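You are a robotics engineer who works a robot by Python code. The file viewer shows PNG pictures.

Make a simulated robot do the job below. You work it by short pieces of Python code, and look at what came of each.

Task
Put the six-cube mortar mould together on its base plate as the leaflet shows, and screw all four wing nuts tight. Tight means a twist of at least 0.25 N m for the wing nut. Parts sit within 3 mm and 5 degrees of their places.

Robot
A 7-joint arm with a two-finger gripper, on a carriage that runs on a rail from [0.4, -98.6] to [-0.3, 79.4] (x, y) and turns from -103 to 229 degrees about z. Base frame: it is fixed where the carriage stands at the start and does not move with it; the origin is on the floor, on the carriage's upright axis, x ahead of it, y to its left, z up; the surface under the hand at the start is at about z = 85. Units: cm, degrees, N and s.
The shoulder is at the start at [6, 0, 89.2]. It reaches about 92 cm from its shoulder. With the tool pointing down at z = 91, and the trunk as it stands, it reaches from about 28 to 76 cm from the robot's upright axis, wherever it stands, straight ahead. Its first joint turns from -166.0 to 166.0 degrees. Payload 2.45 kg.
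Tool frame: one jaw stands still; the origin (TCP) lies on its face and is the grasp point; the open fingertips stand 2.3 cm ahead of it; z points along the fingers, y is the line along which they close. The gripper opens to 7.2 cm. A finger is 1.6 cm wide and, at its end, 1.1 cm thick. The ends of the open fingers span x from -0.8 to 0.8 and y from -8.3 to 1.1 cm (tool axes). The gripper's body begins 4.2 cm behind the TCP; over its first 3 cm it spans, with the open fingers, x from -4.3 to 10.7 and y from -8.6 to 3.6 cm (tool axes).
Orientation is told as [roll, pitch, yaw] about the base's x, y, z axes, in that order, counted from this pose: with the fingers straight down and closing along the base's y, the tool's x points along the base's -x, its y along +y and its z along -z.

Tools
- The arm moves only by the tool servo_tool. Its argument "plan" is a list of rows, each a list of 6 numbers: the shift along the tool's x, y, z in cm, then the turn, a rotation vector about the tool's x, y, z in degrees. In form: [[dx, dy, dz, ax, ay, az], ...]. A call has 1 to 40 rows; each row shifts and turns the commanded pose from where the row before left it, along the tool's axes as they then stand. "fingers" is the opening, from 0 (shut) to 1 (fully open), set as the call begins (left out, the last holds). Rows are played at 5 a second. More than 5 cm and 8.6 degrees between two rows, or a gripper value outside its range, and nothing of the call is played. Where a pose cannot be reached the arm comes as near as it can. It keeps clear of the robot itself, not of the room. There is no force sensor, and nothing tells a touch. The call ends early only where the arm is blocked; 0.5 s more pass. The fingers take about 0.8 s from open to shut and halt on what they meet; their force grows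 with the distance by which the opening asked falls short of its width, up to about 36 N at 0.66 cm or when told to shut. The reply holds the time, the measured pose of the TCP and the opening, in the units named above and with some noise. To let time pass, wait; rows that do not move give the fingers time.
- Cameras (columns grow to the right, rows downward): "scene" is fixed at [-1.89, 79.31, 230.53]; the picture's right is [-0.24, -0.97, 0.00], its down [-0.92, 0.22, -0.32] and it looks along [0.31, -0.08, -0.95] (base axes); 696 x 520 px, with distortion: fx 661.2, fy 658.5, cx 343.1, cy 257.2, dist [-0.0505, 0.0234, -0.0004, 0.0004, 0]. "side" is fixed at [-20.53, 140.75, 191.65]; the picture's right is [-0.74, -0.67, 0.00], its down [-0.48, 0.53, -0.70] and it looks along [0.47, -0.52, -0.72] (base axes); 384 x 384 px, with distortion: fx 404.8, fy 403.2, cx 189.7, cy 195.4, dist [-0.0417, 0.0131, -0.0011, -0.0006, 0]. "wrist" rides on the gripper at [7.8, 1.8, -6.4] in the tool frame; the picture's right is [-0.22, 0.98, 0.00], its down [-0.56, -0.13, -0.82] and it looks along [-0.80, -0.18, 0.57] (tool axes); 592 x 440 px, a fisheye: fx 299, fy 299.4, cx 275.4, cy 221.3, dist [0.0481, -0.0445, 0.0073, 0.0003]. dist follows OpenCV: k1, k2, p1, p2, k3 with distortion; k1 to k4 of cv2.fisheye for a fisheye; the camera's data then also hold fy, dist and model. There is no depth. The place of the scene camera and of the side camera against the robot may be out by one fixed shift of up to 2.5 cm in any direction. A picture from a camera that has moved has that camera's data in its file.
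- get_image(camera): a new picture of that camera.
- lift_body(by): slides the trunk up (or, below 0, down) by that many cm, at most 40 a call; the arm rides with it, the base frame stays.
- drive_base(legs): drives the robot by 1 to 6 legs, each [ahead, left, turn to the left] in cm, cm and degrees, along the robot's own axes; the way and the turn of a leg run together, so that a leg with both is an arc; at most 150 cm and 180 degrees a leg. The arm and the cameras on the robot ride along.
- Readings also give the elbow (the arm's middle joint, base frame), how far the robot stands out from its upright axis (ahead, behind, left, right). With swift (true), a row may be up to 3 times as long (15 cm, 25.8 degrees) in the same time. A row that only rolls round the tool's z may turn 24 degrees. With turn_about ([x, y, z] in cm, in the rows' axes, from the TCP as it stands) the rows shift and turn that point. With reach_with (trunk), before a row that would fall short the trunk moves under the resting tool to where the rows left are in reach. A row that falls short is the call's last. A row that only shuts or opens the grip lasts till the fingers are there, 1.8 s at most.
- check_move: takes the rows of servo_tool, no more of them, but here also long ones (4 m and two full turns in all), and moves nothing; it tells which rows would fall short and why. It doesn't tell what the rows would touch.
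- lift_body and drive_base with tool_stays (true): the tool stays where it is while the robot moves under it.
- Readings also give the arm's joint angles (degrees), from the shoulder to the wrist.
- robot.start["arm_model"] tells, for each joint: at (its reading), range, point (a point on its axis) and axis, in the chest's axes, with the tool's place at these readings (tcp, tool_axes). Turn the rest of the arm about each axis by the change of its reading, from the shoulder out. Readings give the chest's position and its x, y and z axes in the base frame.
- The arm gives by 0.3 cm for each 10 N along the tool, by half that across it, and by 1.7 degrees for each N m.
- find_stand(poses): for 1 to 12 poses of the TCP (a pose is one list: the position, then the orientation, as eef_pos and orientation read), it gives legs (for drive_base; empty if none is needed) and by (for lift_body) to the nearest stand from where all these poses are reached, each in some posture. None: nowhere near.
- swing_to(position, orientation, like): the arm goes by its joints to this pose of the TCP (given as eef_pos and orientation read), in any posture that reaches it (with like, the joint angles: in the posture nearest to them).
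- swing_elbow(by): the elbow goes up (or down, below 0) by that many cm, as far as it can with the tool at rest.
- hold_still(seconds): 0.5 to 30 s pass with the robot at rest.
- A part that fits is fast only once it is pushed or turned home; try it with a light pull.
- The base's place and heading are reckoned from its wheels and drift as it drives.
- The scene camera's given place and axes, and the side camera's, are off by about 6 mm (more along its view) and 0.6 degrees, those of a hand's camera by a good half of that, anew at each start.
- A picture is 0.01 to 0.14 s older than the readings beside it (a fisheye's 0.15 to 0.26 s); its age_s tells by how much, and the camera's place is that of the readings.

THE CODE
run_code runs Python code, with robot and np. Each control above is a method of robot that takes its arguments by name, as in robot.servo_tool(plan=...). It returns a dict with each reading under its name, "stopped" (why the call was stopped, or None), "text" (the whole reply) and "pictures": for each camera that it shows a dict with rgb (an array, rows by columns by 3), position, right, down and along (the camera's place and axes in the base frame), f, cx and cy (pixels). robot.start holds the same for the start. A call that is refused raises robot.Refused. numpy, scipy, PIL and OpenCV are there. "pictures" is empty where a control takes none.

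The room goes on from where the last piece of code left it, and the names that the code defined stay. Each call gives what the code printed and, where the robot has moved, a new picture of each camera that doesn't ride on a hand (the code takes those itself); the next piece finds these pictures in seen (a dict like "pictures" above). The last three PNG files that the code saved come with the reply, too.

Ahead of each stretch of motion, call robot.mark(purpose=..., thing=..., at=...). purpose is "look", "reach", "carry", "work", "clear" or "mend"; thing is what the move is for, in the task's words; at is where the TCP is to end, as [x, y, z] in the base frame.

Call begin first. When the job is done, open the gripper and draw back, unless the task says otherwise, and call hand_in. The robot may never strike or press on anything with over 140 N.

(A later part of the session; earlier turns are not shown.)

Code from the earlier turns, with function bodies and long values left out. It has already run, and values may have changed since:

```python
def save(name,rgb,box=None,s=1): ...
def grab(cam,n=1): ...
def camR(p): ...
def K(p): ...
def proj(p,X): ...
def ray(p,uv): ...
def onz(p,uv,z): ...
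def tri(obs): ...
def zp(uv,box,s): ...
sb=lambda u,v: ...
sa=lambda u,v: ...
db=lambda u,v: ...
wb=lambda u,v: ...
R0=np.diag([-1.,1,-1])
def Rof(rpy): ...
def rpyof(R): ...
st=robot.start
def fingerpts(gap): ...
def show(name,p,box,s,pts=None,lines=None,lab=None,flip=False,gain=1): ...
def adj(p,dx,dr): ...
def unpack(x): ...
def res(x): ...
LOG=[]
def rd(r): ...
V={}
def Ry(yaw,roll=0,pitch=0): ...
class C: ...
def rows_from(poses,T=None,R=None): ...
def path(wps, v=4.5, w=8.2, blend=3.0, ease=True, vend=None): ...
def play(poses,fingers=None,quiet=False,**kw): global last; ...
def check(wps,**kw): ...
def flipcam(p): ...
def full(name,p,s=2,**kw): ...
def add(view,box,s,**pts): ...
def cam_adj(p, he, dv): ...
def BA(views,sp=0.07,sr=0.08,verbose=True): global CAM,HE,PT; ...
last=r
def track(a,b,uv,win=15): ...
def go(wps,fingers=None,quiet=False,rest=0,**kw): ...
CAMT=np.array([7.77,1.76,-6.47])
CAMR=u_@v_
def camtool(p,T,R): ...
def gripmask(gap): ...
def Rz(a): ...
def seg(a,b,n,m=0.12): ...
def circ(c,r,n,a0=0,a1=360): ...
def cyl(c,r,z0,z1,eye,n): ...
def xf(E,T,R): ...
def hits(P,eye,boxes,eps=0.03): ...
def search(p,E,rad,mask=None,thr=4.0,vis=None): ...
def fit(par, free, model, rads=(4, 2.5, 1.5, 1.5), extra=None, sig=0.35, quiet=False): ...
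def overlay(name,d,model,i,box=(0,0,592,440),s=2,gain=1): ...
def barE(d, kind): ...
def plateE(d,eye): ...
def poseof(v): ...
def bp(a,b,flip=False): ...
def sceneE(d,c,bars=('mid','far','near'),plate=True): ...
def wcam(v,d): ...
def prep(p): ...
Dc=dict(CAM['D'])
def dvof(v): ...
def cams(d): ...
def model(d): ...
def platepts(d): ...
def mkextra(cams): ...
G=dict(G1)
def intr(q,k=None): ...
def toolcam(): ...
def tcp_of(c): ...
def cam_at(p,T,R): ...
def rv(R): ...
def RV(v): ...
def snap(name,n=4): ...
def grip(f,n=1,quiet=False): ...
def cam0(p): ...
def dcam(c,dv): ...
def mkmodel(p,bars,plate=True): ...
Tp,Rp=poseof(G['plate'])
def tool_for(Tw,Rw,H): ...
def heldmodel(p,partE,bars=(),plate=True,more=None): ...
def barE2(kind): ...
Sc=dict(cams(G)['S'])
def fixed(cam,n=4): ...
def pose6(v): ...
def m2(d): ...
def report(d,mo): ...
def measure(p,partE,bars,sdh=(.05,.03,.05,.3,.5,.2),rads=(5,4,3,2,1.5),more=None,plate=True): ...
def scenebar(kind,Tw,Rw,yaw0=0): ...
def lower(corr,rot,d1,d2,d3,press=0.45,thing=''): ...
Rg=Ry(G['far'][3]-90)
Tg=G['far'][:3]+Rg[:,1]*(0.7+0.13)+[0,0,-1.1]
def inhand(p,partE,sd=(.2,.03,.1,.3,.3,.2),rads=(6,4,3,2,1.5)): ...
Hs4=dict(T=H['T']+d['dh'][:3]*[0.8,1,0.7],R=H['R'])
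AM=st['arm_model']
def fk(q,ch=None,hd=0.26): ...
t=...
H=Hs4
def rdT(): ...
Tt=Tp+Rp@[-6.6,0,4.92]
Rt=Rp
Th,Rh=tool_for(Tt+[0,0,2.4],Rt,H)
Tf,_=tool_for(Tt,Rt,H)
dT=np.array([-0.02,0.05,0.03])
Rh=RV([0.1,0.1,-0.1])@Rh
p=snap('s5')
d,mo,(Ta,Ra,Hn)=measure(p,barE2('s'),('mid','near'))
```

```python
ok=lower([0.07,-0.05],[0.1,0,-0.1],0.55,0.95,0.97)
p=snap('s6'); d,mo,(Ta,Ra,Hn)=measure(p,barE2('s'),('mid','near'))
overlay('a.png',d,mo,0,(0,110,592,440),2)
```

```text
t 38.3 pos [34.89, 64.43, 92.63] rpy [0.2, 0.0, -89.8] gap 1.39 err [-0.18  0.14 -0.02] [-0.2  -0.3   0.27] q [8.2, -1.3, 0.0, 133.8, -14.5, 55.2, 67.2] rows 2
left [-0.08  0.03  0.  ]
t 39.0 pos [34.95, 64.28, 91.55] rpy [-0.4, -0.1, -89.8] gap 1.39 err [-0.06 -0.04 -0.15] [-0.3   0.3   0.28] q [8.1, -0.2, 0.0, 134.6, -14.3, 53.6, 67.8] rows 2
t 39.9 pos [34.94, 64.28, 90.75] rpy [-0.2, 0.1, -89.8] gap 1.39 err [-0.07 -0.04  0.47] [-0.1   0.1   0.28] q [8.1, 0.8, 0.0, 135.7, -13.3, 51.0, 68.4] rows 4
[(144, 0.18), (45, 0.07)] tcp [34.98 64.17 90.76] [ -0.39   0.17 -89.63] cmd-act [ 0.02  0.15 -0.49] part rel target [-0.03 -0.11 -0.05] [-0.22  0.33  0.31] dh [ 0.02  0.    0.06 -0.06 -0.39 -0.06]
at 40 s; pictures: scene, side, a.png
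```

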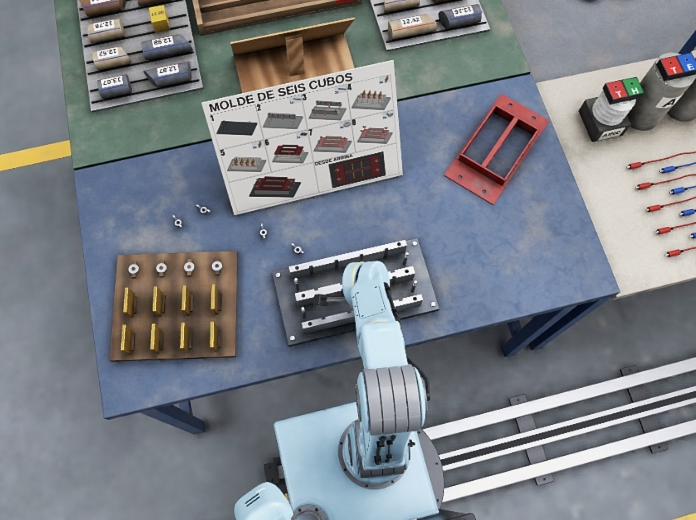

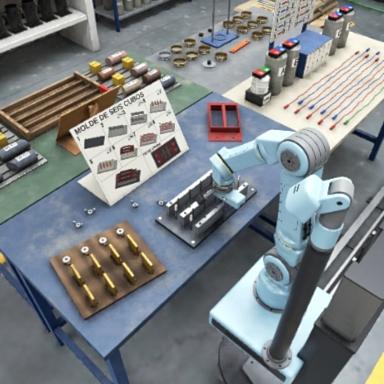

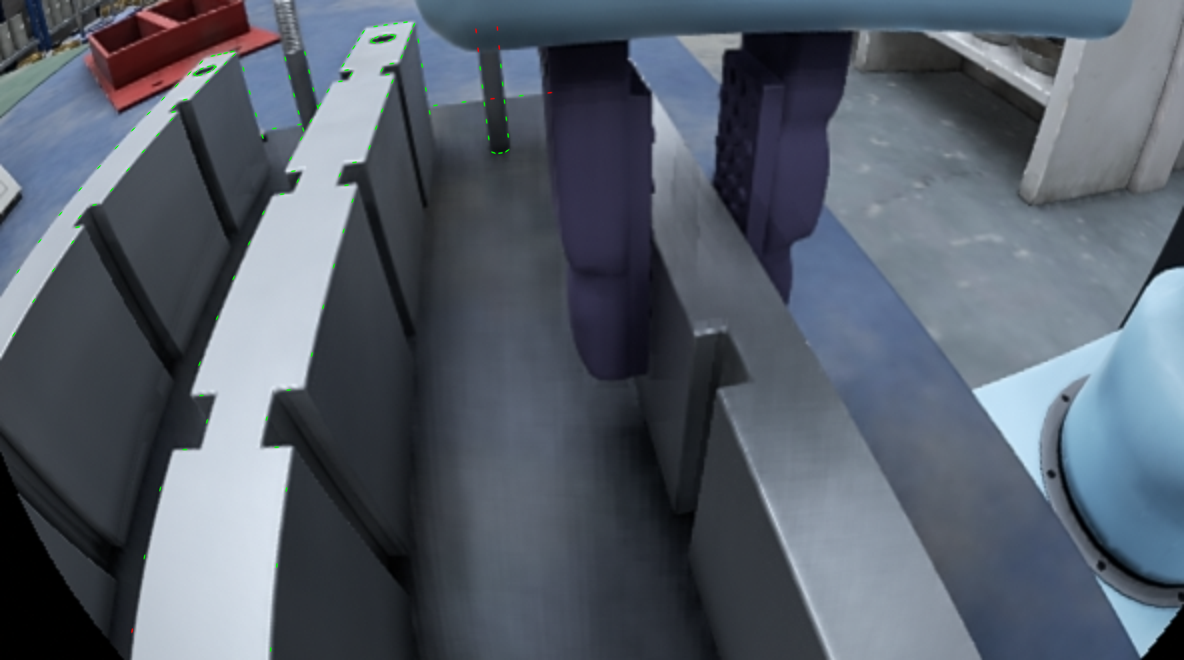

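```python
G['far']=np.r_[Tt,G['plate'][3]]
def partE(d,sides=True):
    # local: x along the width, y thickness, z=0 top
    w=d['qw']/2; t=d['qt']/2; h=d['qh']; E=[]
    for s in(-1,1):
        E+=[seg([-w,s*t,0],[w,s*t,0],10,0.06),seg([s*w,-t,0],[s*w,t,0],3,0.25)]
        if sides:
            for s2 in(-1,1): E.append(seg([s*w,s2*t,-0.3],[s*w,s2*t,-h+1.3],5,0))
    return np.vstack(E),([-w,-t,-h],[w,t,0])
cd1=wcam('d1',G); Sb=dict(Sc); Db=dict(Dc)
tops=[(sa(617,497),sa(614,622)),(sa(473,503),sa(467,628)),(sa(328,507),sa(323,633)),(sa(183,513),sa(175,638)),(sa(611,685),sa(609,810)),(sa(464,688),sa(460,815)),(sa(317,693),sa(311,820)),(sa(171,698),sa(163,825))]
G.update(qw=5.8,qt=0.8,qh=5.0,qz=91.3)
for i,(a,b) in enumerate(tops):
    A,B=onz(Sc,[a,b],91.3); G['q%d'%i]=np.r_[(A+B)[:2]/2,np.degrees(np.arctan2(*(A-B)[[1,0]]))]
def partsE(d,ids):
    e,b=partE(d); E=[];B=[]
    for i in ids:
        q=d['q%d'%i]; T=np.array([q[0],q[1],d['qz']]); R=Rz(q[2]); E.append(xf(e,T,R)); B.append((T,R,*b))
    return np.vstack(E),B
def mq(d):
    E,B=partsE(d,range(8)); return [(cd1,E,B,cd1['mask']),(Sb,E,B,None)]
d=fit(G,{**{'q%d'%i:np.array([.3,.3,1.]) for i in range(8)},'qz':.3,'qw':.2,'qt':.1},mq,rads=(2.5,2,1.5,1.2))
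overlay('a.png',d,mq,0,(40,310,260,440),6); Gq=d
```

```text
[(236, 0.11), (302, 0.21)]
  q0 [45.266, 95.448, -11.899] +- [0.021, 0.01, 0.28]
  q1 [46.566, 101.692, -11.772] +- [0.021, 0.012, 0.306]
  q2 [47.838, 107.932, -11.683] +- [0.022, 0.014, 0.339]
  q3 [49.108, 114.18, -11.793] +- [0.02, 0.016, 0.379]
  q4 [37.023, 97.151, -11.524] +- [0.022, 0.015, 0.416]
  q5 [38.31, 103.388, -11.434] +- [0.021, 0.014, 0.421]
  q6 [39.591, 109.63, -11.69] +- [0.023, 0.015, 0.353]
  q7 [40.844, 115.878, -11.571] +- [0.028, 0.017, 0.468]
  qz 91.519 +- 0.018
  qw 5.558 +- 0.016
  qt 0.718 +- 0.008
at 40 s; pictures: a.png
```

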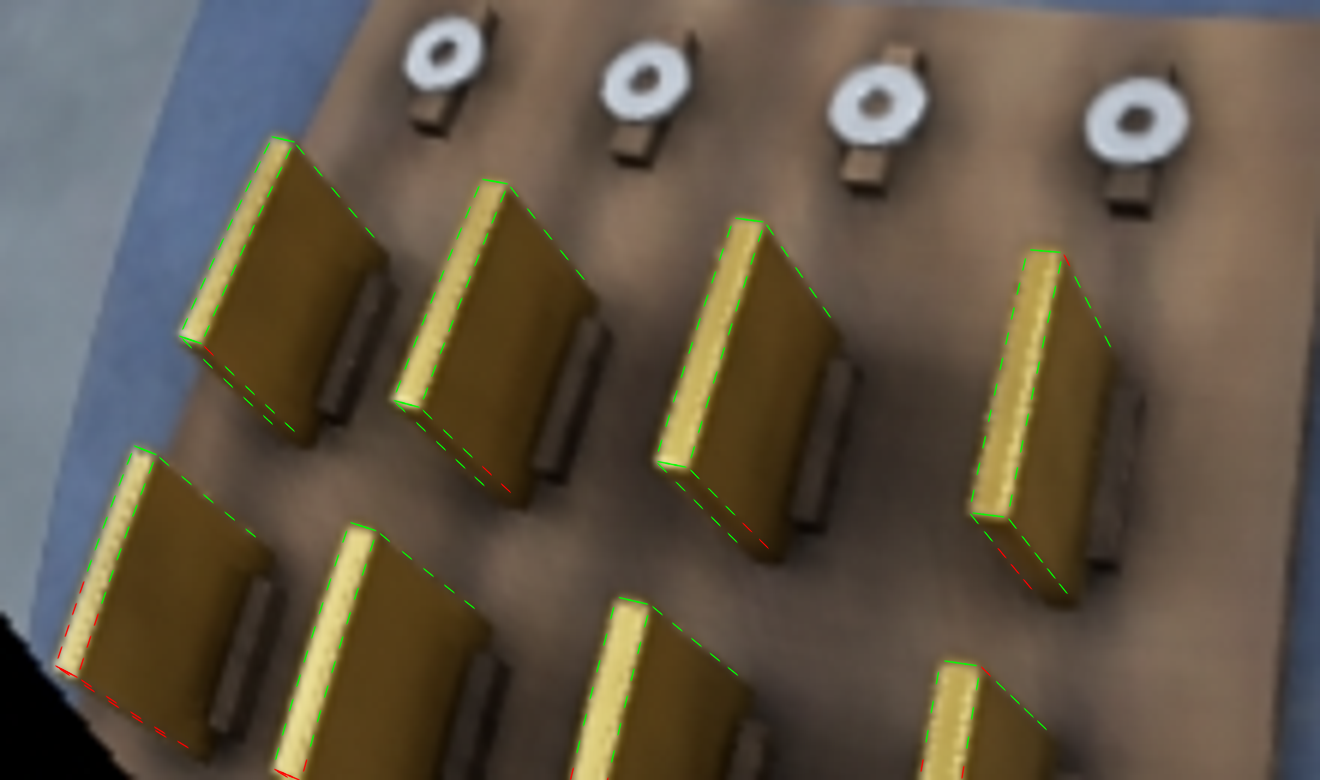

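```python
G={k:v for k,v in Gq.items() if k[0]!='_'}
for i in range(8): G['q%d'%i][2]=-11.62
robot.mark(purpose='clear',thing='second side wall',at=(C.T+[0.4,0,5]).tolist())
t=C.T+[0,0,0.5]
play([(t,C.R),(t,C.R),(t+[0.15,0,0.1],C.R)],fingers=0.33,quiet=True)
def qgrasp(i,clear=0.05):
    q=G['q%d'%i]; R=Ry(q[2]); return np.array([q[0],q[1],G['qz']])+R[:,1]*(0.38+0.09+clear)+[0,0,-0.1],R
Tg,Rg=qgrasp(0); dT=np.array([0.03,0.1,0.03])
robot.mark(purpose='reach',thing='first partition, far row',at=Tg.tolist())
t=C.T
r=go([(t+[0.3,0,3],C.R),(t+[1,2,7],Ry(-84)),(Tg+dT+[-1,-3,6.5],Ry(-17)),(Tg+dT+Rg[:,1]*0.35+[0,0,3.4],Rg)],blend=1.5,vend=0.7,rest=2)
p=snap('a0')
def qlook(p,ids,freeids=(),rads=(6,4,3,2,1.5),dims=False):
    c0=cam0(p)
    def mo(d):
        c=dcam(c0,d['dv']); E,B=partsE(d,ids); return [(c,E,B,p['mask'])]
    fr=dict(dv=np.array([.15]*3+[.2]*3)); fr.update({'q%d'%i:np.array([.03,.03,.2]) for i in freeids})
    if dims: fr.update(qw=.1,qt=.1)
    d=fit(dict(G,dv=np.zeros(6)),fr,mo,rads=rads,quiet=not dims); Ta,Ra=tcp_of(mo(d)[0][0])
    print(d['_fit'],'tcp',Ta,rpyof(Ra),'cmd-act',C.T-Ta,'rd-act',rdT()-Ta); return d,mo,Ta,Ra
d,mo,Ta,Ra=qlook(p,range(8),range(8),dims=True); overlay('a.png',d,mo,0,(0,110,592,440),2)
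```

```text
t 44.0 pos [45.42, 96.74, 94.85] rpy [-0.1, 0.0, -11.8] gap 2.36 err [-0.05  0.34  0.  ] [-0.1   0.02 -0.18] q [-17.2, 23.3, 24.5, 97.4, -31.0, 72.8, 36.9] rows 16
[(115, 0.18)]
  dv [0.042, -0.274, 0.073, 0.133, 0.173, -0.048] +- [0.028, 0.031, 0.033, 0.105, 0.13, 0.084]
  q0 [45.299, 95.438, -11.603] +- [0.019, 0.02, 0.164]
  q1 [46.579, 101.712, -11.588] +- [0.017, 0.016, 0.132]
  q2 [47.829, 107.908, -11.551] +- [0.018, 0.019, 0.156]
  q3 [49.106, 114.173, -11.632] +- [0.024, 0.026, 0.198]
  q4 [36.988, 97.185, -11.575] +- [0.023, 0.021, 0.196]
  q5 [38.31, 103.388, -11.62] +- [0.03, 0.03, 0.2]
  q6 [39.591, 109.63, -11.62] +- [0.03, 0.03, 0.2]
  q7 [40.844, 115.878, -11.62] +- [0.03, 0.03, 0.2]
  qw 5.589 +- 0.017
  qt 0.699 +- 0.006
[(115, 0.18)] tcp [45.44 96.47 94.89] [ -0.     0.2  -11.85] cmd-act [ 0.03 -0.07 -0.05] rd-act [ 0.01  0.18 -0.05]
at 44 s; pictures: scene, side, a.png
```

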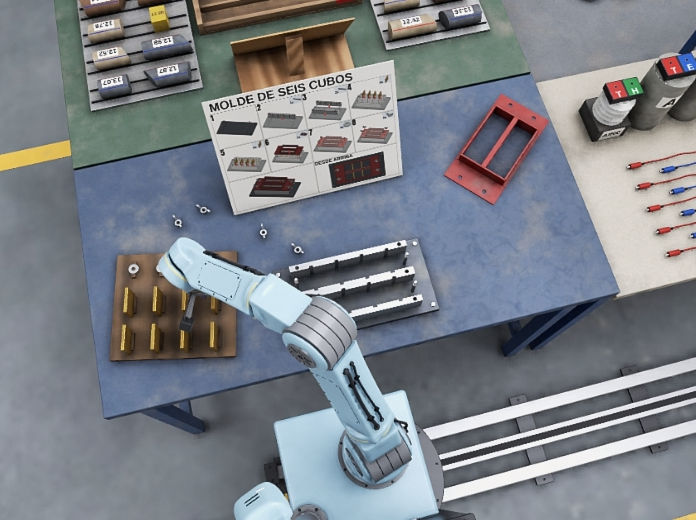

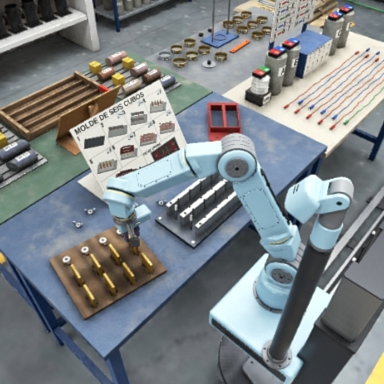

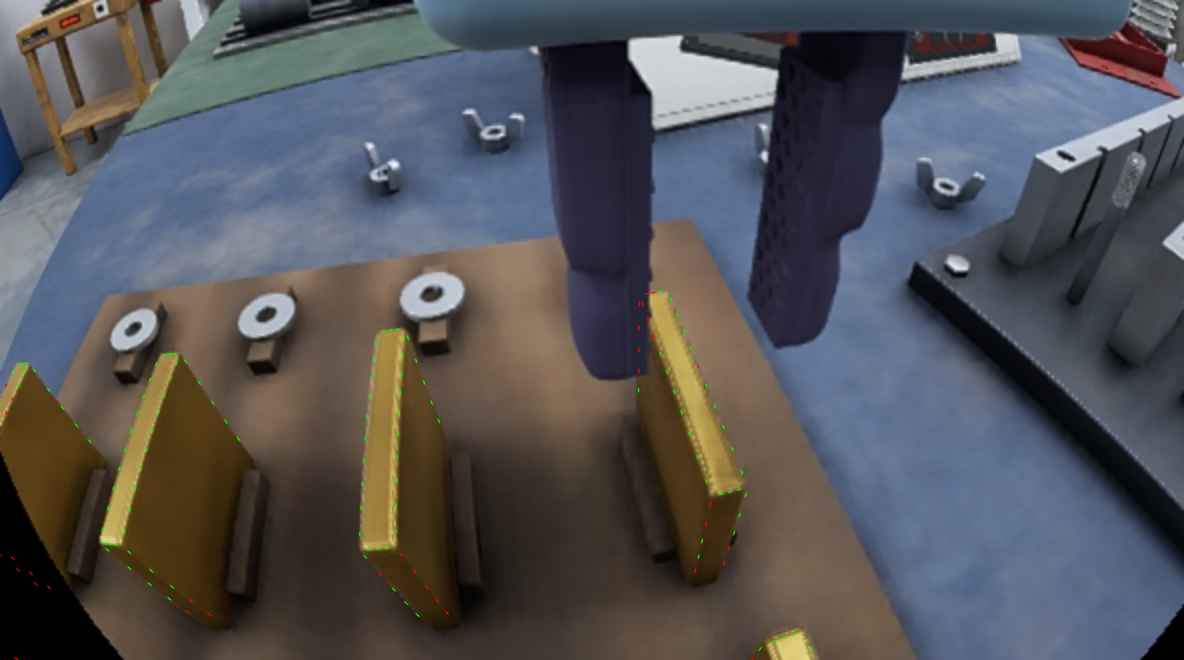

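```python
G['q0']=d['q0']; G['q0'][2]=-11.62
Tg,Rg=qgrasp(0); dT=C.T-Ta; dT[1]+=0.05
r=go([(Tg+dT+Rg[:,1]*0.25+[0,0,1.6],Rg),(Tg+dT,Rg)],v=1.5,blend=0.6,vend=0.6)
r=grip(0,2)
p=snap('a1')
show('a.png',p,(270,170,450,400),5,gain=1.3); show('b.png',V['a0'],(160,245,400,430),5,gain=1.3)
```

```text
t 45.1 pos [45.48, 96.02, 91.43] rpy [-0.1, 0.1, -11.9] gap 2.36 err [0.05 0.1  0.06] [-0.08  0.12 -0.28] q [-17.0, 24.9, 23.8, 101.5, -29.7, 66.0, 39.5] rows 3
t 46.0 pos [45.51, 96.02, 91.44] rpy [-0.1, 0.1, -11.9] gap 0.8 err [0.08 0.1  0.07] [-0.08  0.12 -0.28] q [-17.0, 24.9, 23.8, 101.4, -29.8, 66.0, 39.4] rows 2
at 46 s; pictures: scene, side, a.png, b.png
```

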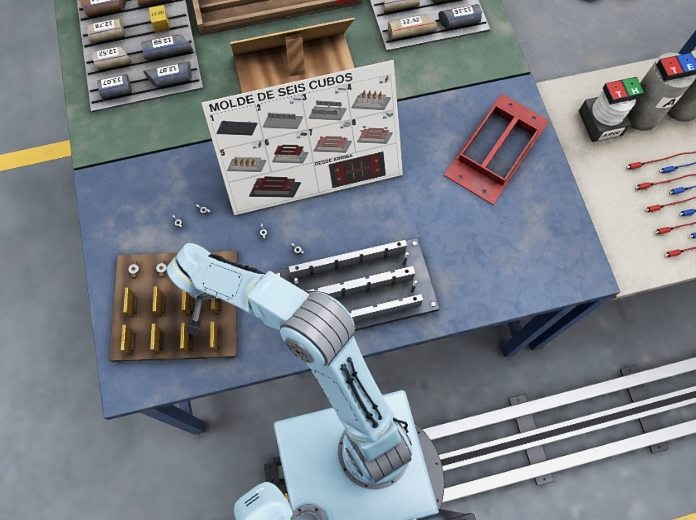

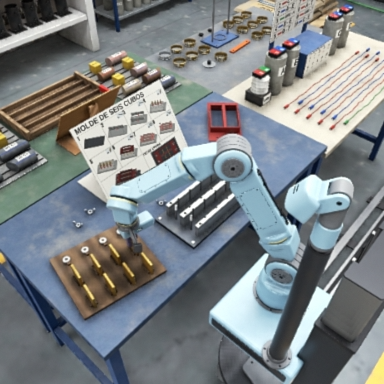

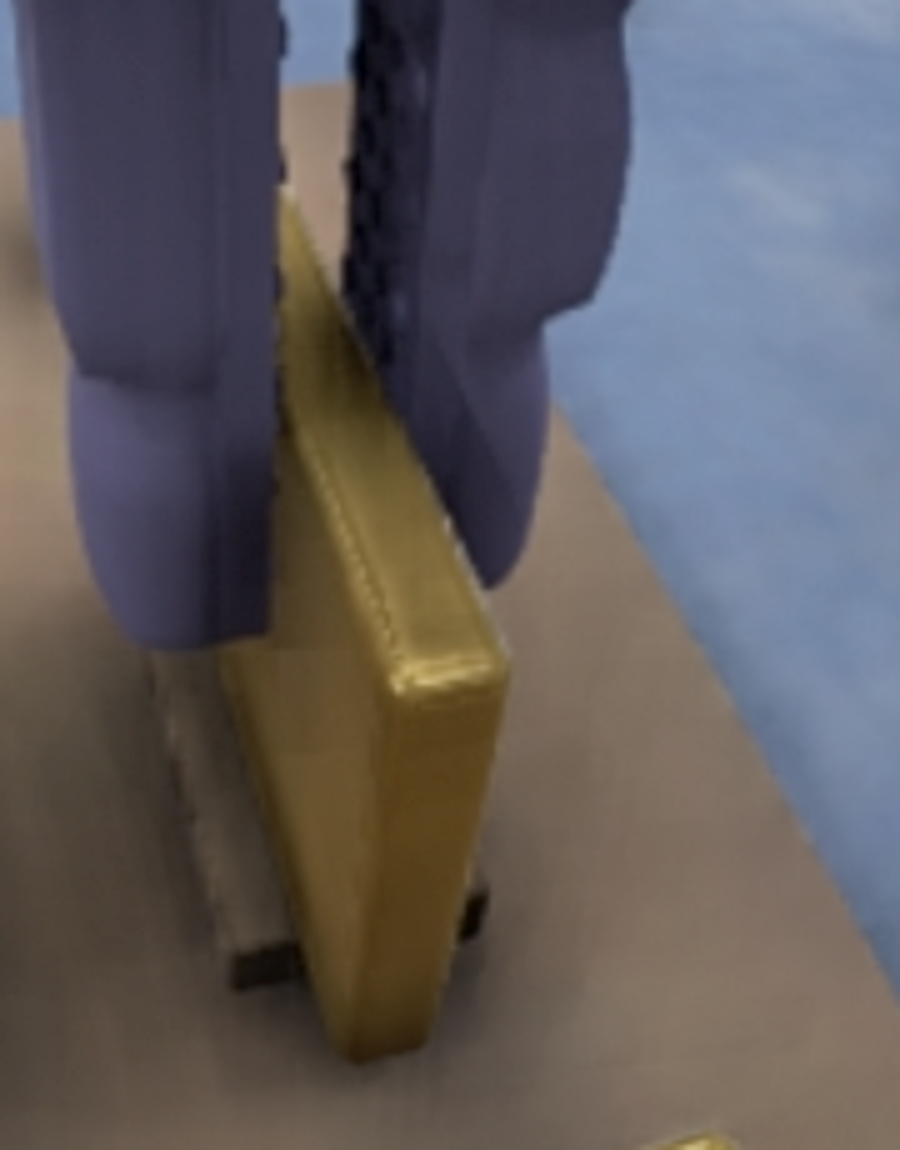

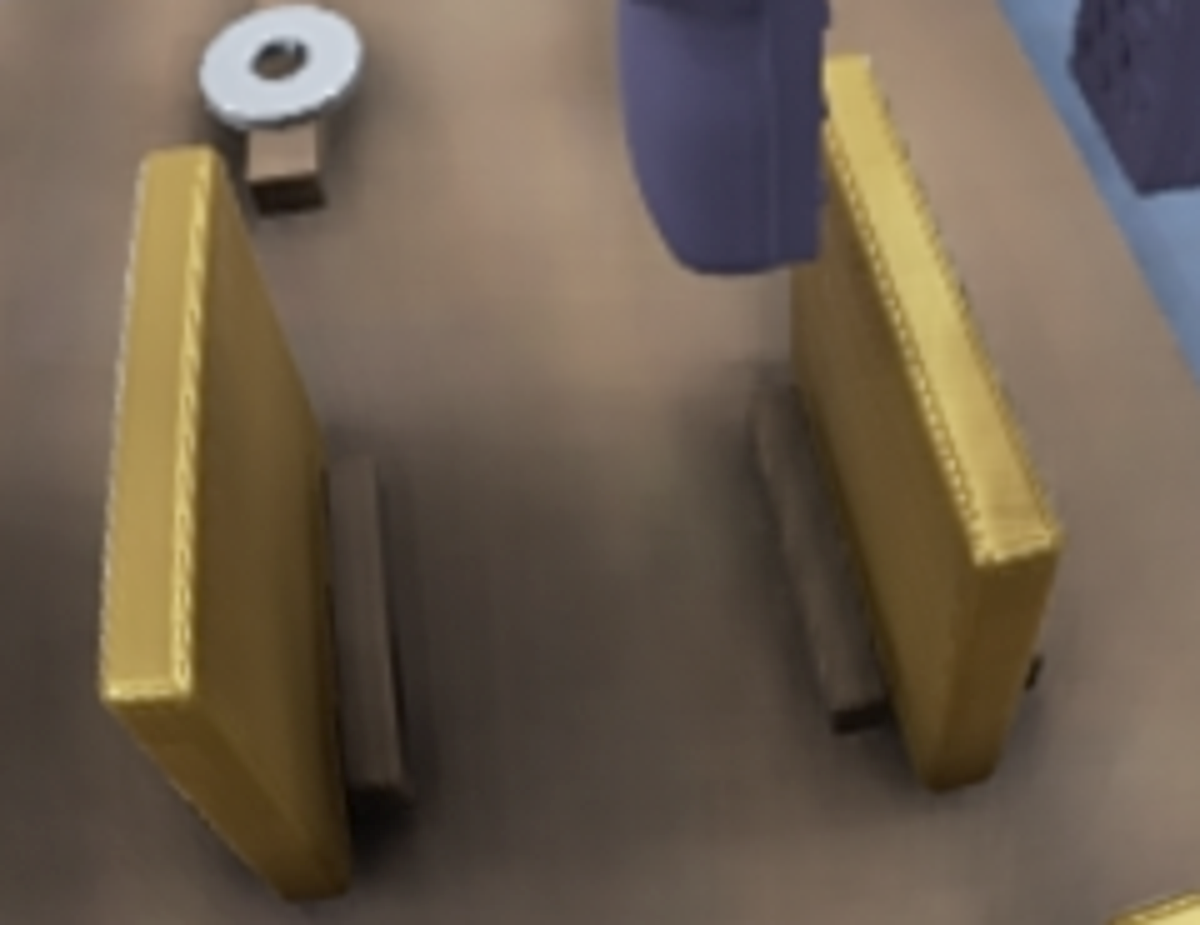

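```python
G['bF']=G['near'].copy(); G['bN']=G['far'].copy(); BARS=('mid','bF','bN')
for b in BARS: G[b][2]=Tp[2]+4.92
def rbox(w,t,h,r,eye,inner=False,n=8):
    # rounded box, top at z=0; outline edges as seen from eye (local)
    c=np.array([0,0,-h/2]); hs=np.array([w/2,t/2,h/2])-r; E=[]; I=np.eye(3)
    for a in range(3):
        b,e=[k for k in range(3) if k!=a]
        for sb_ in(-1,1):
            for se in(-1,1):
                P=c+I[b]*sb_*hs[b]+I[e]*se*hs[e]; n1=I[b]*sb_; n2=I[e]*se; v=eye-P; s1=n1@v; s2=n2@v
                if s1*s2<0: m=abs(s2)*n1+abs(s1)*n2
                else: m=n1+n2
                m=m/np.linalg.norm(m); S=seg(P-I[a]*hs[a]+r*m,P+I[a]*hs[a]+r*m,n if hs[a]>1 else 3,0.08)
                if not(s1*s2<0 or (inner and s1>0 and s2>0 and e==2 and se>0)): S[:,:3]=c   # hidden inside
                E.append(S)
    return np.vstack(E)
def qbox(d): return ([-d['qw']/2+.05,-d['qt']/2+.05,-d['qh']+.05],[d['qw']/2-.05,d['qt']/2-.05,-.05])
def partsE(d,ids,eye):
    E=[];B=[]
    for i in ids:
        q=d['q%d'%i]; T=np.array([q[0],q[1],d['qz']]); R=Rz(q[2]); e=rbox(d['qw'],d['qt'],d['qh'],d['qr'],(eye-T)@R); e=e[e[:,2]>-99]; E.append(xf(e,T,R)); B.append((T,R,*qbox(d)))
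        for s in(-1,1): B.append((T,R,[-1.8,min(s*.45,s*.95),-5],[1.8,max(s*.45,s*.95),-4.3]))
    return np.vstack(E),B
G.update(qw=5.7,qt=0.8,qr=0.13,qz=91.55)
def toolview(p):
    tc=dict(p); t=toolcam(); tc.update({k:t[k] for k in('position','right','down','along','f','fy','cx','cy')}); return tc
def heldq(d,p,H):
    tc=toolview(p); Th=H['T']+d['dh'][:3]; Rh=RV(d['dh'][3:])@H['R']
    return (tc,xf(rbox(d['qw'],d['qt'],d['qh'],d['qr'],(tc['position']-Th)@Rh,n=12),Th,Rh),[(Th,Rh,*qbox(d))],p['mask']),Th,Rh
H=dict(T=np.array([0,-0.49,-0.1]),R=R0.T.copy())
c0a,c0b=cam0(V['a0']),cam0(V['a1'])
def mo(d):
    ca=dcam(c0a,d['dv']); cb=dcam(c0b,d['dv2']); return [(ca,*partsE(d,range(8),ca['position']),V['a0']['mask']),(cb,*partsE(d,range(1,8),cb['position']),V['a1']['mask']),heldq(d,V['a1'],H)[0],(cd1,*partsE(d,range(8),cd1['position']),cd1['mask'])]
fr=dict(dv=np.array([.15]*3+[.2]*3),dv2=np.array([.15]*3+[.2]*3),dh=np.array([.15,.04,.15,.3,.5,.3]),qw=.1,qt=.02,qh=.1,qr=.05,qz=.05); fr.update({'q%d'%i:np.array([.05,.05,.15]) for i in range(8)})
d=fit(dict(G,dv=np.array([0.04,-0.27,0.07,0.1,0.15,0]),dv2=np.array([0,-0.15,0,0,0,0.]),dh=np.zeros(6)),fr,mo,rads=(5,3,2,1.5))
overlay('a.png',d,mo,2,(270,170,450,400),4); overlay('b.png',d,mo,1,(0,110,592,440),2); dq=d
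Sn=fixed('scene')
def ms(d): return [(Sn,*sceneE(d,Sn,BARS),None)]
d2=fit(G,{b:np.array([.1,.1,.01,.3]) for b in BARS}|{'plate':np.array([.1,.1,.01,.3])},ms,rads=(1.5,1.2,1))
```

```text
[(98, 0.23), (59, 0.16), (18, 0.19), (187, 0.13)]
  dv [0.053, -0.316, 0.114, 0.203, 0.383, 0.047] +- [0.028, 0.027, 0.031, 0.084, 0.129, 0.063]
  dv2 [-0.083, -0.152, 0.031, -0.052, -0.032, -0.011] +- [0.019, 0.023, 0.032, 0.093, 0.127, 0.076]
  dh [0.042, 0.032, 0.093, -0.007, 0.228, 0.007] +- [0.042, 0.026, 0.083, 0.214, 0.41, 0.223]
  qw 5.696 +- 0.021
  qt 0.786 +- 0.014
  qh 5.046 +- 0.036
  qr 0.152 +- 0.028
  qz 91.54 +- 0.023
  q0 [45.287, 95.468, -11.624] +- [0.018, 0.013, 0.124]
  q1 [46.564, 101.695, -11.638] +- [0.016, 0.013, 0.108]
  q2 [47.818, 107.94, -11.566] +- [0.017, 0.018, 0.129]
  q3 [49.096, 114.216, -11.631] +- [0.02, 0.024, 0.146]
  q4 [36.947, 97.17, -11.613] +- [0.016, 0.018, 0.149]
  q5 [38.289, 103.403, -11.616] +- [0.015, 0.02, 0.148]
  q6 [39.543, 109.658, -11.626] +- [0.024, 0.022, 0.147]
  q7 [40.775, 115.896, -11.617] +- [0.025, 0.029, 0.149]
[(336, 0.13)]
  mid [40.866, 64.421, 91.66, 0.018] +- [0.014, 0.017, 0.01, 0.098]
  bF [47.475, 64.345, 91.659, 180.124] +- [0.012, 0.017, 0.01, 0.077]
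  bN [34.328, 64.431, 91.66, -0.089] +- [0.016, 0.02, 0.01, 0.106]
  plate [40.775, 64.418, 86.74, 0.173] +- [0.023, 0.016, 0.01, 0.111]
at 46 s; pictures: a.png, b.png
```

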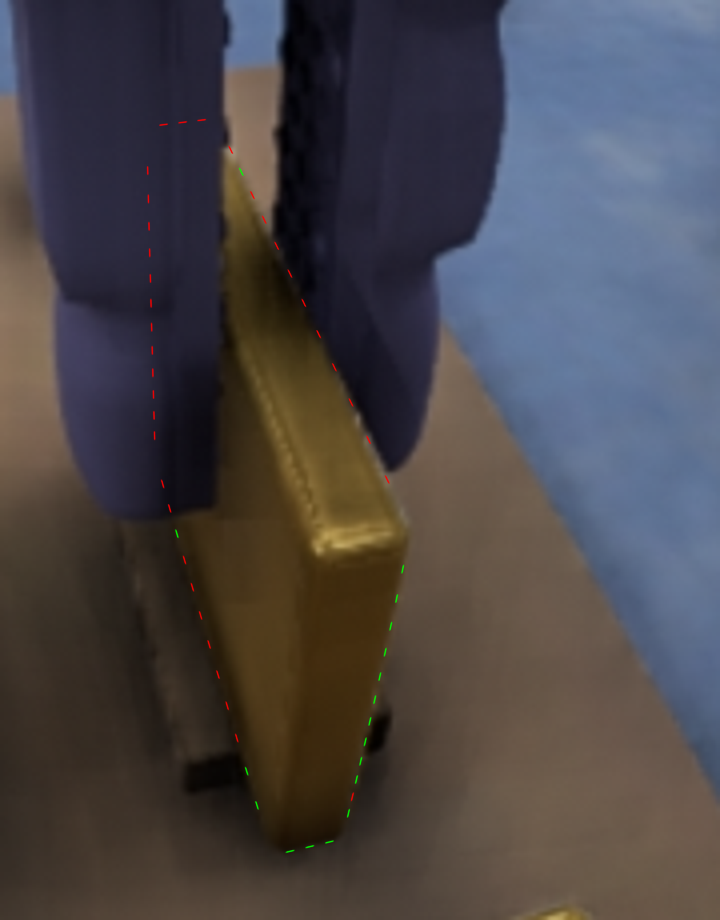

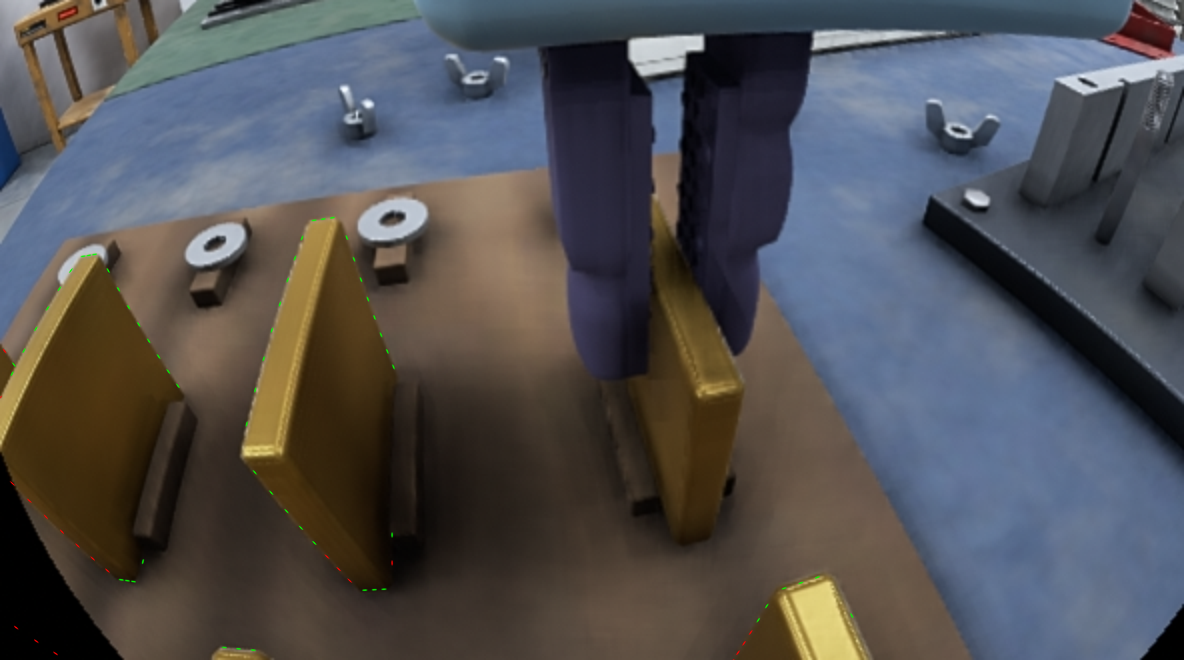

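```python
for k in ['q%d'%i for i in range(8)]: G[k]=np.r_[dq[k][:2],-11.62]
G.update(qw=5.7,qt=0.8,qh=5.0,qr=0.15,qz=91.54)
def grasp_fit(p,i,rest_ids):
    global H
    c0=cam0(p); H=dict(T=np.array([0,-0.465,-0.05]),R=R0.T.copy()); q=G['q%d'%i]; Xw=np.array([q[0],q[1],G['qz']]); pr=rdT()-[0.0,0.12,-0.03]
    def mo(d):
        c=dcam(c0,d['dv']); o=[heldq(d,p,H)[0]]
        if rest_ids: o.append((c,*partsE(d,rest_ids,c['position']),p['mask']))
        return o
    def ex(d):
        T,R=tcp_of(dcam(c0,d['dv'])); return np.r_[((Xw-T)@R-H['T']-d['dh'][:3])/np.array([.04,.1,.03]),(T-pr)/0.09]
    dh0=np.r_[((Xw-pr)@C.R-H['T'])*[1,0,1],0,0,0]
    d=fit(dict(G,dv=np.r_[pr-p['T'],0,0,0],dh=dh0),dict(dv=np.array([.2]*3+[.2]*3),dh=np.array([.2,.02,.2,.2,.4,.2])),mo,rads=(5,3,2,1.5),extra=ex,quiet=True)
    _,Th,Rh=heldq(d,p,H); Ta,Ra=tcp_of(dcam(c0,d['dv'])); H=dict(T=Th,R=Rh); print('grasp',d['_fit'],'H',Th,d['dh'][3:],'cmd-act',C.T-Ta,'rd-act',rdT()-Ta); return d,mo
d,mo=grasp_fit(V['a1'],0,list(range(1,8)))
PLACED=[]
def slot(row,k,d=None):
    d=G if d is None else d; y=(k-1.5)*5.8
    Tm,Rm=poseof(d['mid']); Ts,Rs=poseof(d['bF' if row>0 else 'bN'])
    a=Tm+Rm@[row*0.45,y,0]; b=Ts+Rs@([0.25,-y,0] if row>0 else [0.25,y,0]); v=(b-a)*row
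    c=(a+b)/2; c[2]=Tp[2]+4.95; return c,Rz(np.degrees(np.arctan2(v[1],v[0])))
def placedE(d,c):
    E=[np.zeros((0,6))];B=[]
    for row,k in PLACED:
        T,R=slot(row,k,d); B.append((T,R,*qbox(d)))
    return np.vstack(E),B
def carry_q(row,k,dT=np.array([0.0,0.03,0.05]),name='partition'):
    global Tt,Rt
    Tt,Rt=slot(row,k); Th,Rh=tool_for(Tt+[0,0,5.6],Rt,H); Tf,_=tool_for(Tt,Rt,H)
    robot.mark(purpose='carry',thing=name,at=Tf.tolist())
    t=C.T.copy(); hi=99.9; u=(Th-t)*[1,1,0]; u/=np.linalg.norm(u)
    a=t+u*1.5; a[2]=hi-1.2; b=Th+dT-u*2.0; b[2]=hi; b2=Th+dT; b2[2]=hi-1.2; m=t+u*8; m[2]=hi
    go([(t+[0,0,5],C.R),(a,C.R),(m,RV([0,0,3])@C.R),(b,Rh),(b2,Rh),(Th+dT,Rh)],blend=1.2,vend=0.6,rest=2)
def hover_fit(p,freebars=True,rads=(5,3,2,1.5)):
    global Tt,Rt
    c0=cam0(p); pr=rdT()-np.array([-0.08,0.06,-0.03])
    def mo(d):
        c=dcam(c0,d['dv']); T,R=tcp_of(c); hv,Th,Rh=heldq(d,p,H); E,B=sceneE(d,c,BARS); e2,b2=placedE(d,c); lo,hi=qbox(d)
        return [(c,E,B+b2+[(T+R@Th,R@Rh,np.array(lo)-.15,np.array(hi)+.15)],p['mask']),hv]
    fr=dict(dv=np.array([.12]*3+[.2]*3),dh=np.array([.03,.02,.03,.2,.3,.2]))
    if freebars: fr.update({b:np.array([.03,.03,.01,.08]) for b in BARS})
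    d=fit(dict(G,dv=np.r_[pr-p['T'],0,0,0],dh=np.zeros(6)),fr,mo,rads=rads,quiet=True)
    Ta,Ra=tcp_of(dcam(c0,d['dv'])); _,Th,Rh=heldq(d,p,H); Tt,Rt=slot(*CUR,d); Tw=Ta+Ra@Th; Rw=Ra@Rh
    bot=Tw+Rw@[0,0,-5]-Tt; rot=rv(Rw@Rt.T)
    print('hover',d['_fit'],'bottom rel slot top',np.round(bot,3),'rot',rot,'dh',d['dh'],'cmd-act',C.T-Ta,'rd-act',rdT()-Ta); return d,mo,bot,rot
CUR=(1,0); carry_q(*CUR,name='first partition, far row')
p=snap('b0'); d,mo,bot,rot=hover_fit(p); print([d[b] for b in BARS])
overlay('a.png',d,mo,0,(0,110,592,440),2); overlay('b.png',d,mo,1,(270,170,450,430),4)
```

```text
grasp [(18, 0.33), (61, 0.15)] H [ 0.06 -0.44 -0.04] [0.05 0.35 0.03] cmd-act [ 0.    0.06 -0.11] rd-act [ 0.06  0.14 -0.04]
t 49.3 pos [44.23, 56.19, 97.4] rpy [0.1, -0.3, 0.2] gap 0.8 err [-0.05  0.04  0.1 ] [0.05 0.06 0.04] q [22.7, 9.4, 5.5, 111.0, -20.1, 69.8, -36.0] rows 16
hover [(154, 0.15), (24, 0.24)] bottom rel slot top [-0.15  0.05  0.77] rot [ 0.25 -0.14  1.01] dh [ 0.02 -0.01 -0.   -0.29 -0.26 -0.23] cmd-act [ 0.09 -0.01 -0.11] rd-act [ 0.08  0.01 -0.02]
[array([40.82, 64.41, 91.66,  0.21]), array([ 47.46,  64.35,  91.67, 180.22]), array([34.2 , 64.35, 91.66,  0.12])]
at 49 s; pictures: scene, side, a.png, b.png
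```

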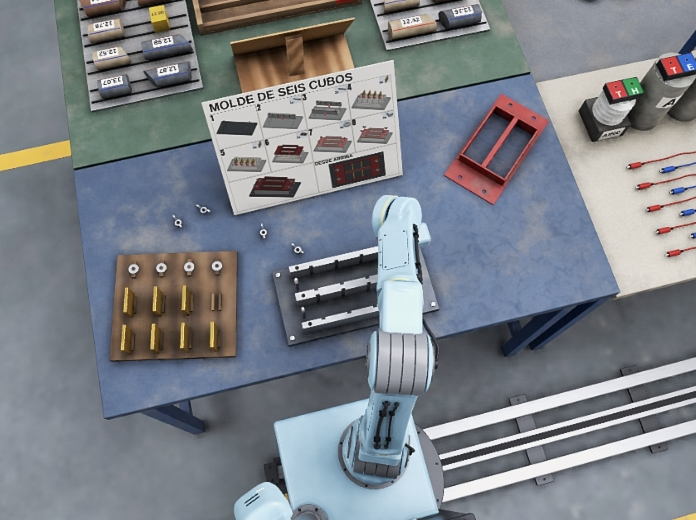

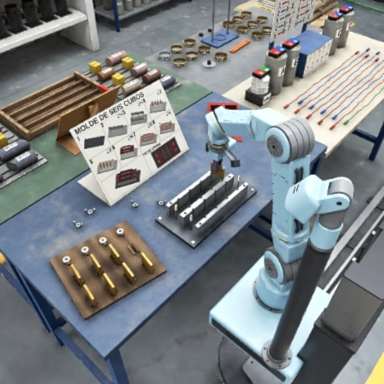

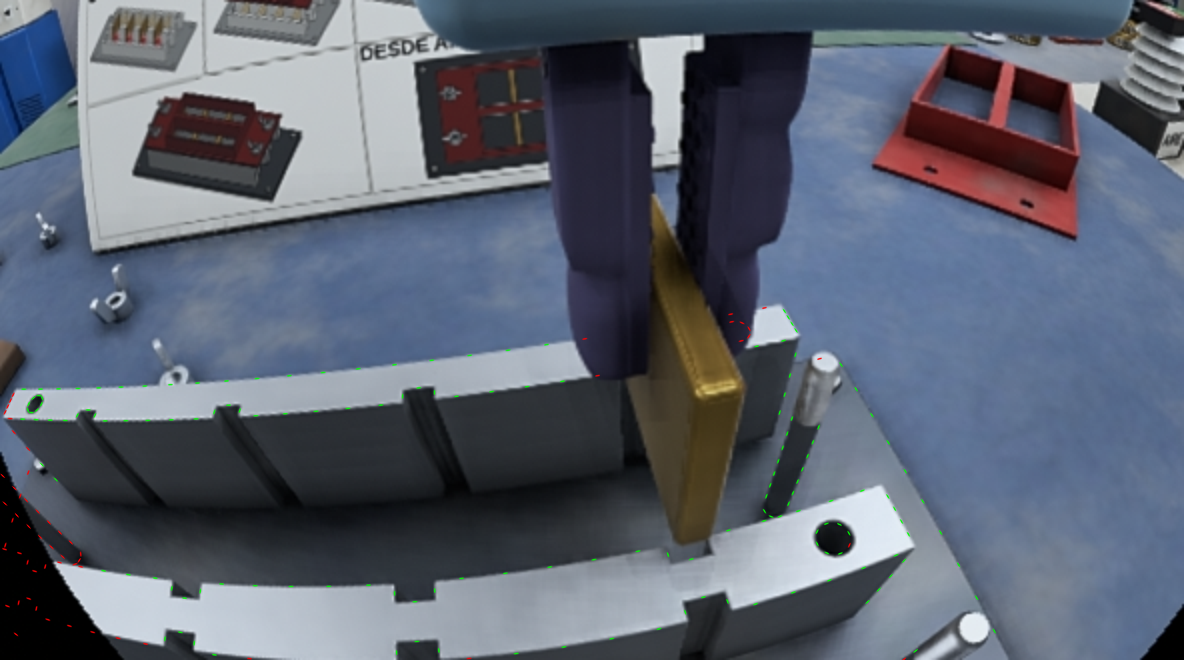

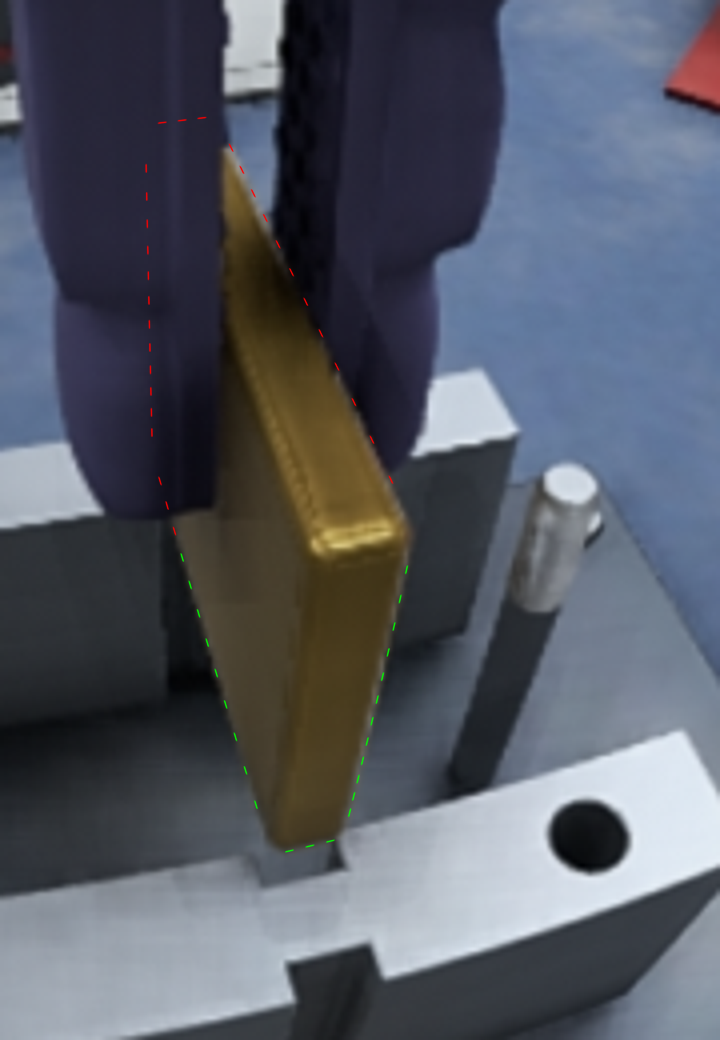

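```python
for b in BARS: G[b]=np.r_[d[b][:2],G[b][2],d[b][3]]
def corrected(bot,rot,dz,g=1.0,gr=(0.6,0.6,0.9)):
    # new commanded pose: turn about the partition's lower edge, shift it over the slot
    P=C.T+C.R@(H['T']+H['R']@[0,0,-5]); dR=RV(-np.array(gr)*rot)
    return P+dR@(C.T-P)+[-g*bot[0],-g*bot[1],dz],dR@C.R
T1,R1=corrected(bot,rot,-(bot[2]-0.25))
go([(T1,R1)],v=0.35,vend=0.3,rest=2)
p=snap('b1'); d,mo,bot,rot=hover_fit(p)
overlay('a.png',d,mo,0,(200,200,500,440),3)
```

```text
t 50.2 pos [44.28, 56.2, 96.72] rpy [0.1, -0.1, -0.7] gap 0.8 err [-0.16  0.09 -0.06] [0.2  0.17 0.05] q [22.6, 9.9, 5.3, 111.4, -19.8, 68.8, -34.8] rows 4
hover [(143, 0.15), (24, 0.29)] bottom rel slot top [-0.04 -0.03  0.2 ] rot [ 0.22 -0.1   0.12] dh [ 0.02 -0.01 -0.   -0.26 -0.26 -0.19] cmd-act [ 0.12  0.02 -0.07] rd-act [ 0.02  0.02 -0.07]
at 50 s; pictures: scene, side, a.png
```

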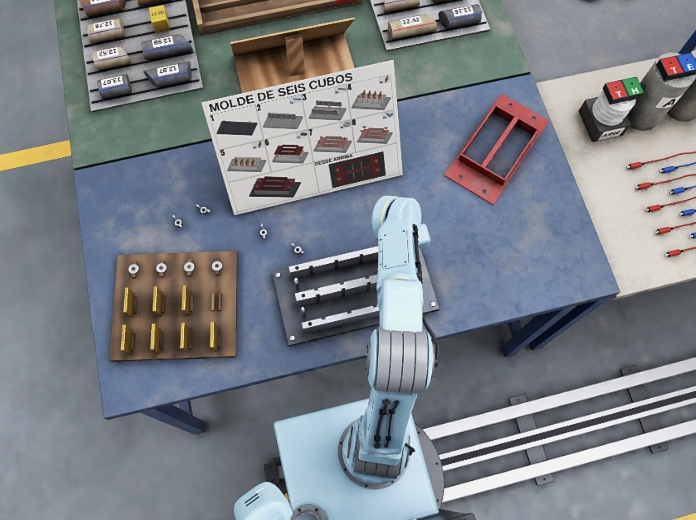

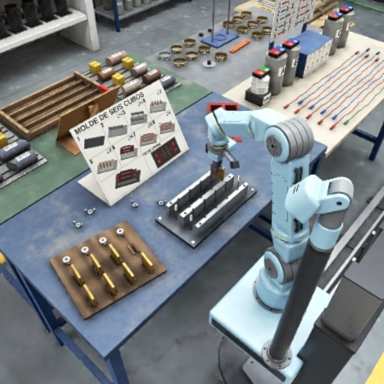

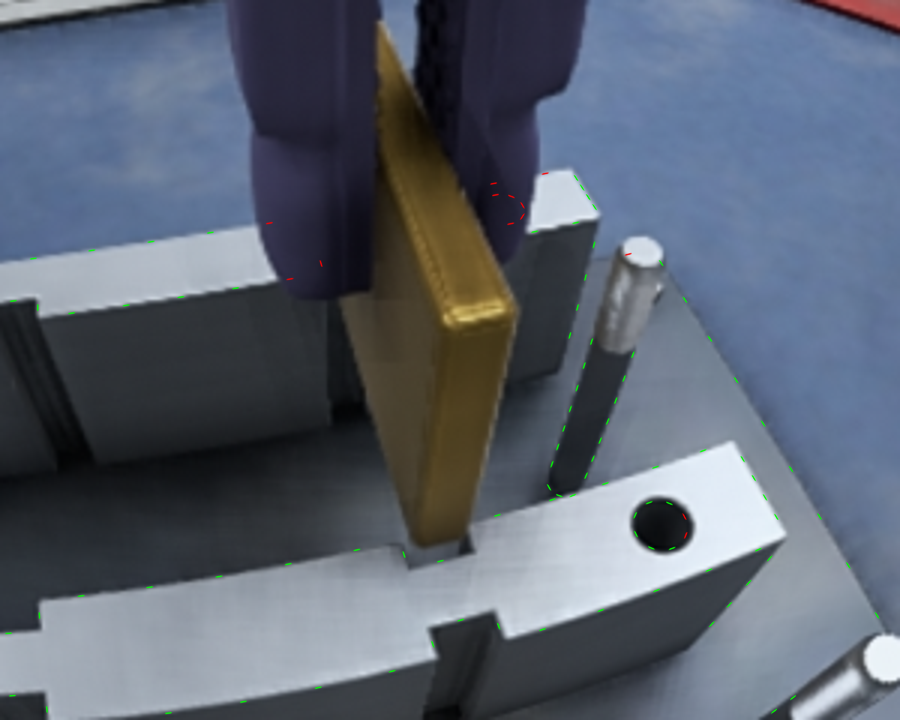

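```python
def slide(bot,rot,press=0.3):
    z0=rdT()[2]-C.T[2]; T1,R1=corrected(bot,rot,-(bot[2]+0.9),g=0.8,gr=(.4,.4,.7)); T0=T1.copy(); T0[2]=C.T[2]-max(0.1,bot[2]-0.1)
    go([(T0,R1),(T1,R1)],v=0.4,blend=0,vend=0.4)
    lag=rdT()[2]-C.T[2]-z0
    if lag>0.3: print('contact early',lag); return False
    go([(C.T+[0,0,-(4.08+press)],R1)],v=1.3,vend=0.35,rest=1); print('lag',rdT()[2]-C.T[2]-z0); return True
ok=slide(bot,rot)
p=snap('b2'); d,mo,bot,rot=hover_fit(p)
overlay('a.png',d,mo,0,(0,110,592,440),2)
```

```text
t 51.2 pos [44.47, 56.22, 95.65] rpy [0.1, -0.1, -0.7] gap 0.8 err [-0.01  0.08 -0.02] [0.29 0.13 0.13] q [22.4, 10.6, 5.3, 112.6, -19.1, 66.5, -33.9] rows 3
t 52.3 pos [44.43, 56.12, 91.5] rpy [0.1, 0.0, -0.8] gap 0.8 err [-0.05 -0.02  0.21] [0.3  0.23 0.03] q [22.0, 13.7, 5.1, 116.5, -17.1, 58.3, -30.8] rows 5
lag 0.2626225569584051
hover [(128, 0.19), (8, 1.05)] bottom rel slot top [-0.07 -0.01 -4.66] rot [-0.06  0.62  0.  ] dh [ 0.04 -0.01  0.01  0.07  0.29 -0.16] cmd-act [ 0.13  0.   -0.7 ] rd-act [ 0.12  0.03 -0.43]
at 52 s; pictures: scene, side, a.png
```

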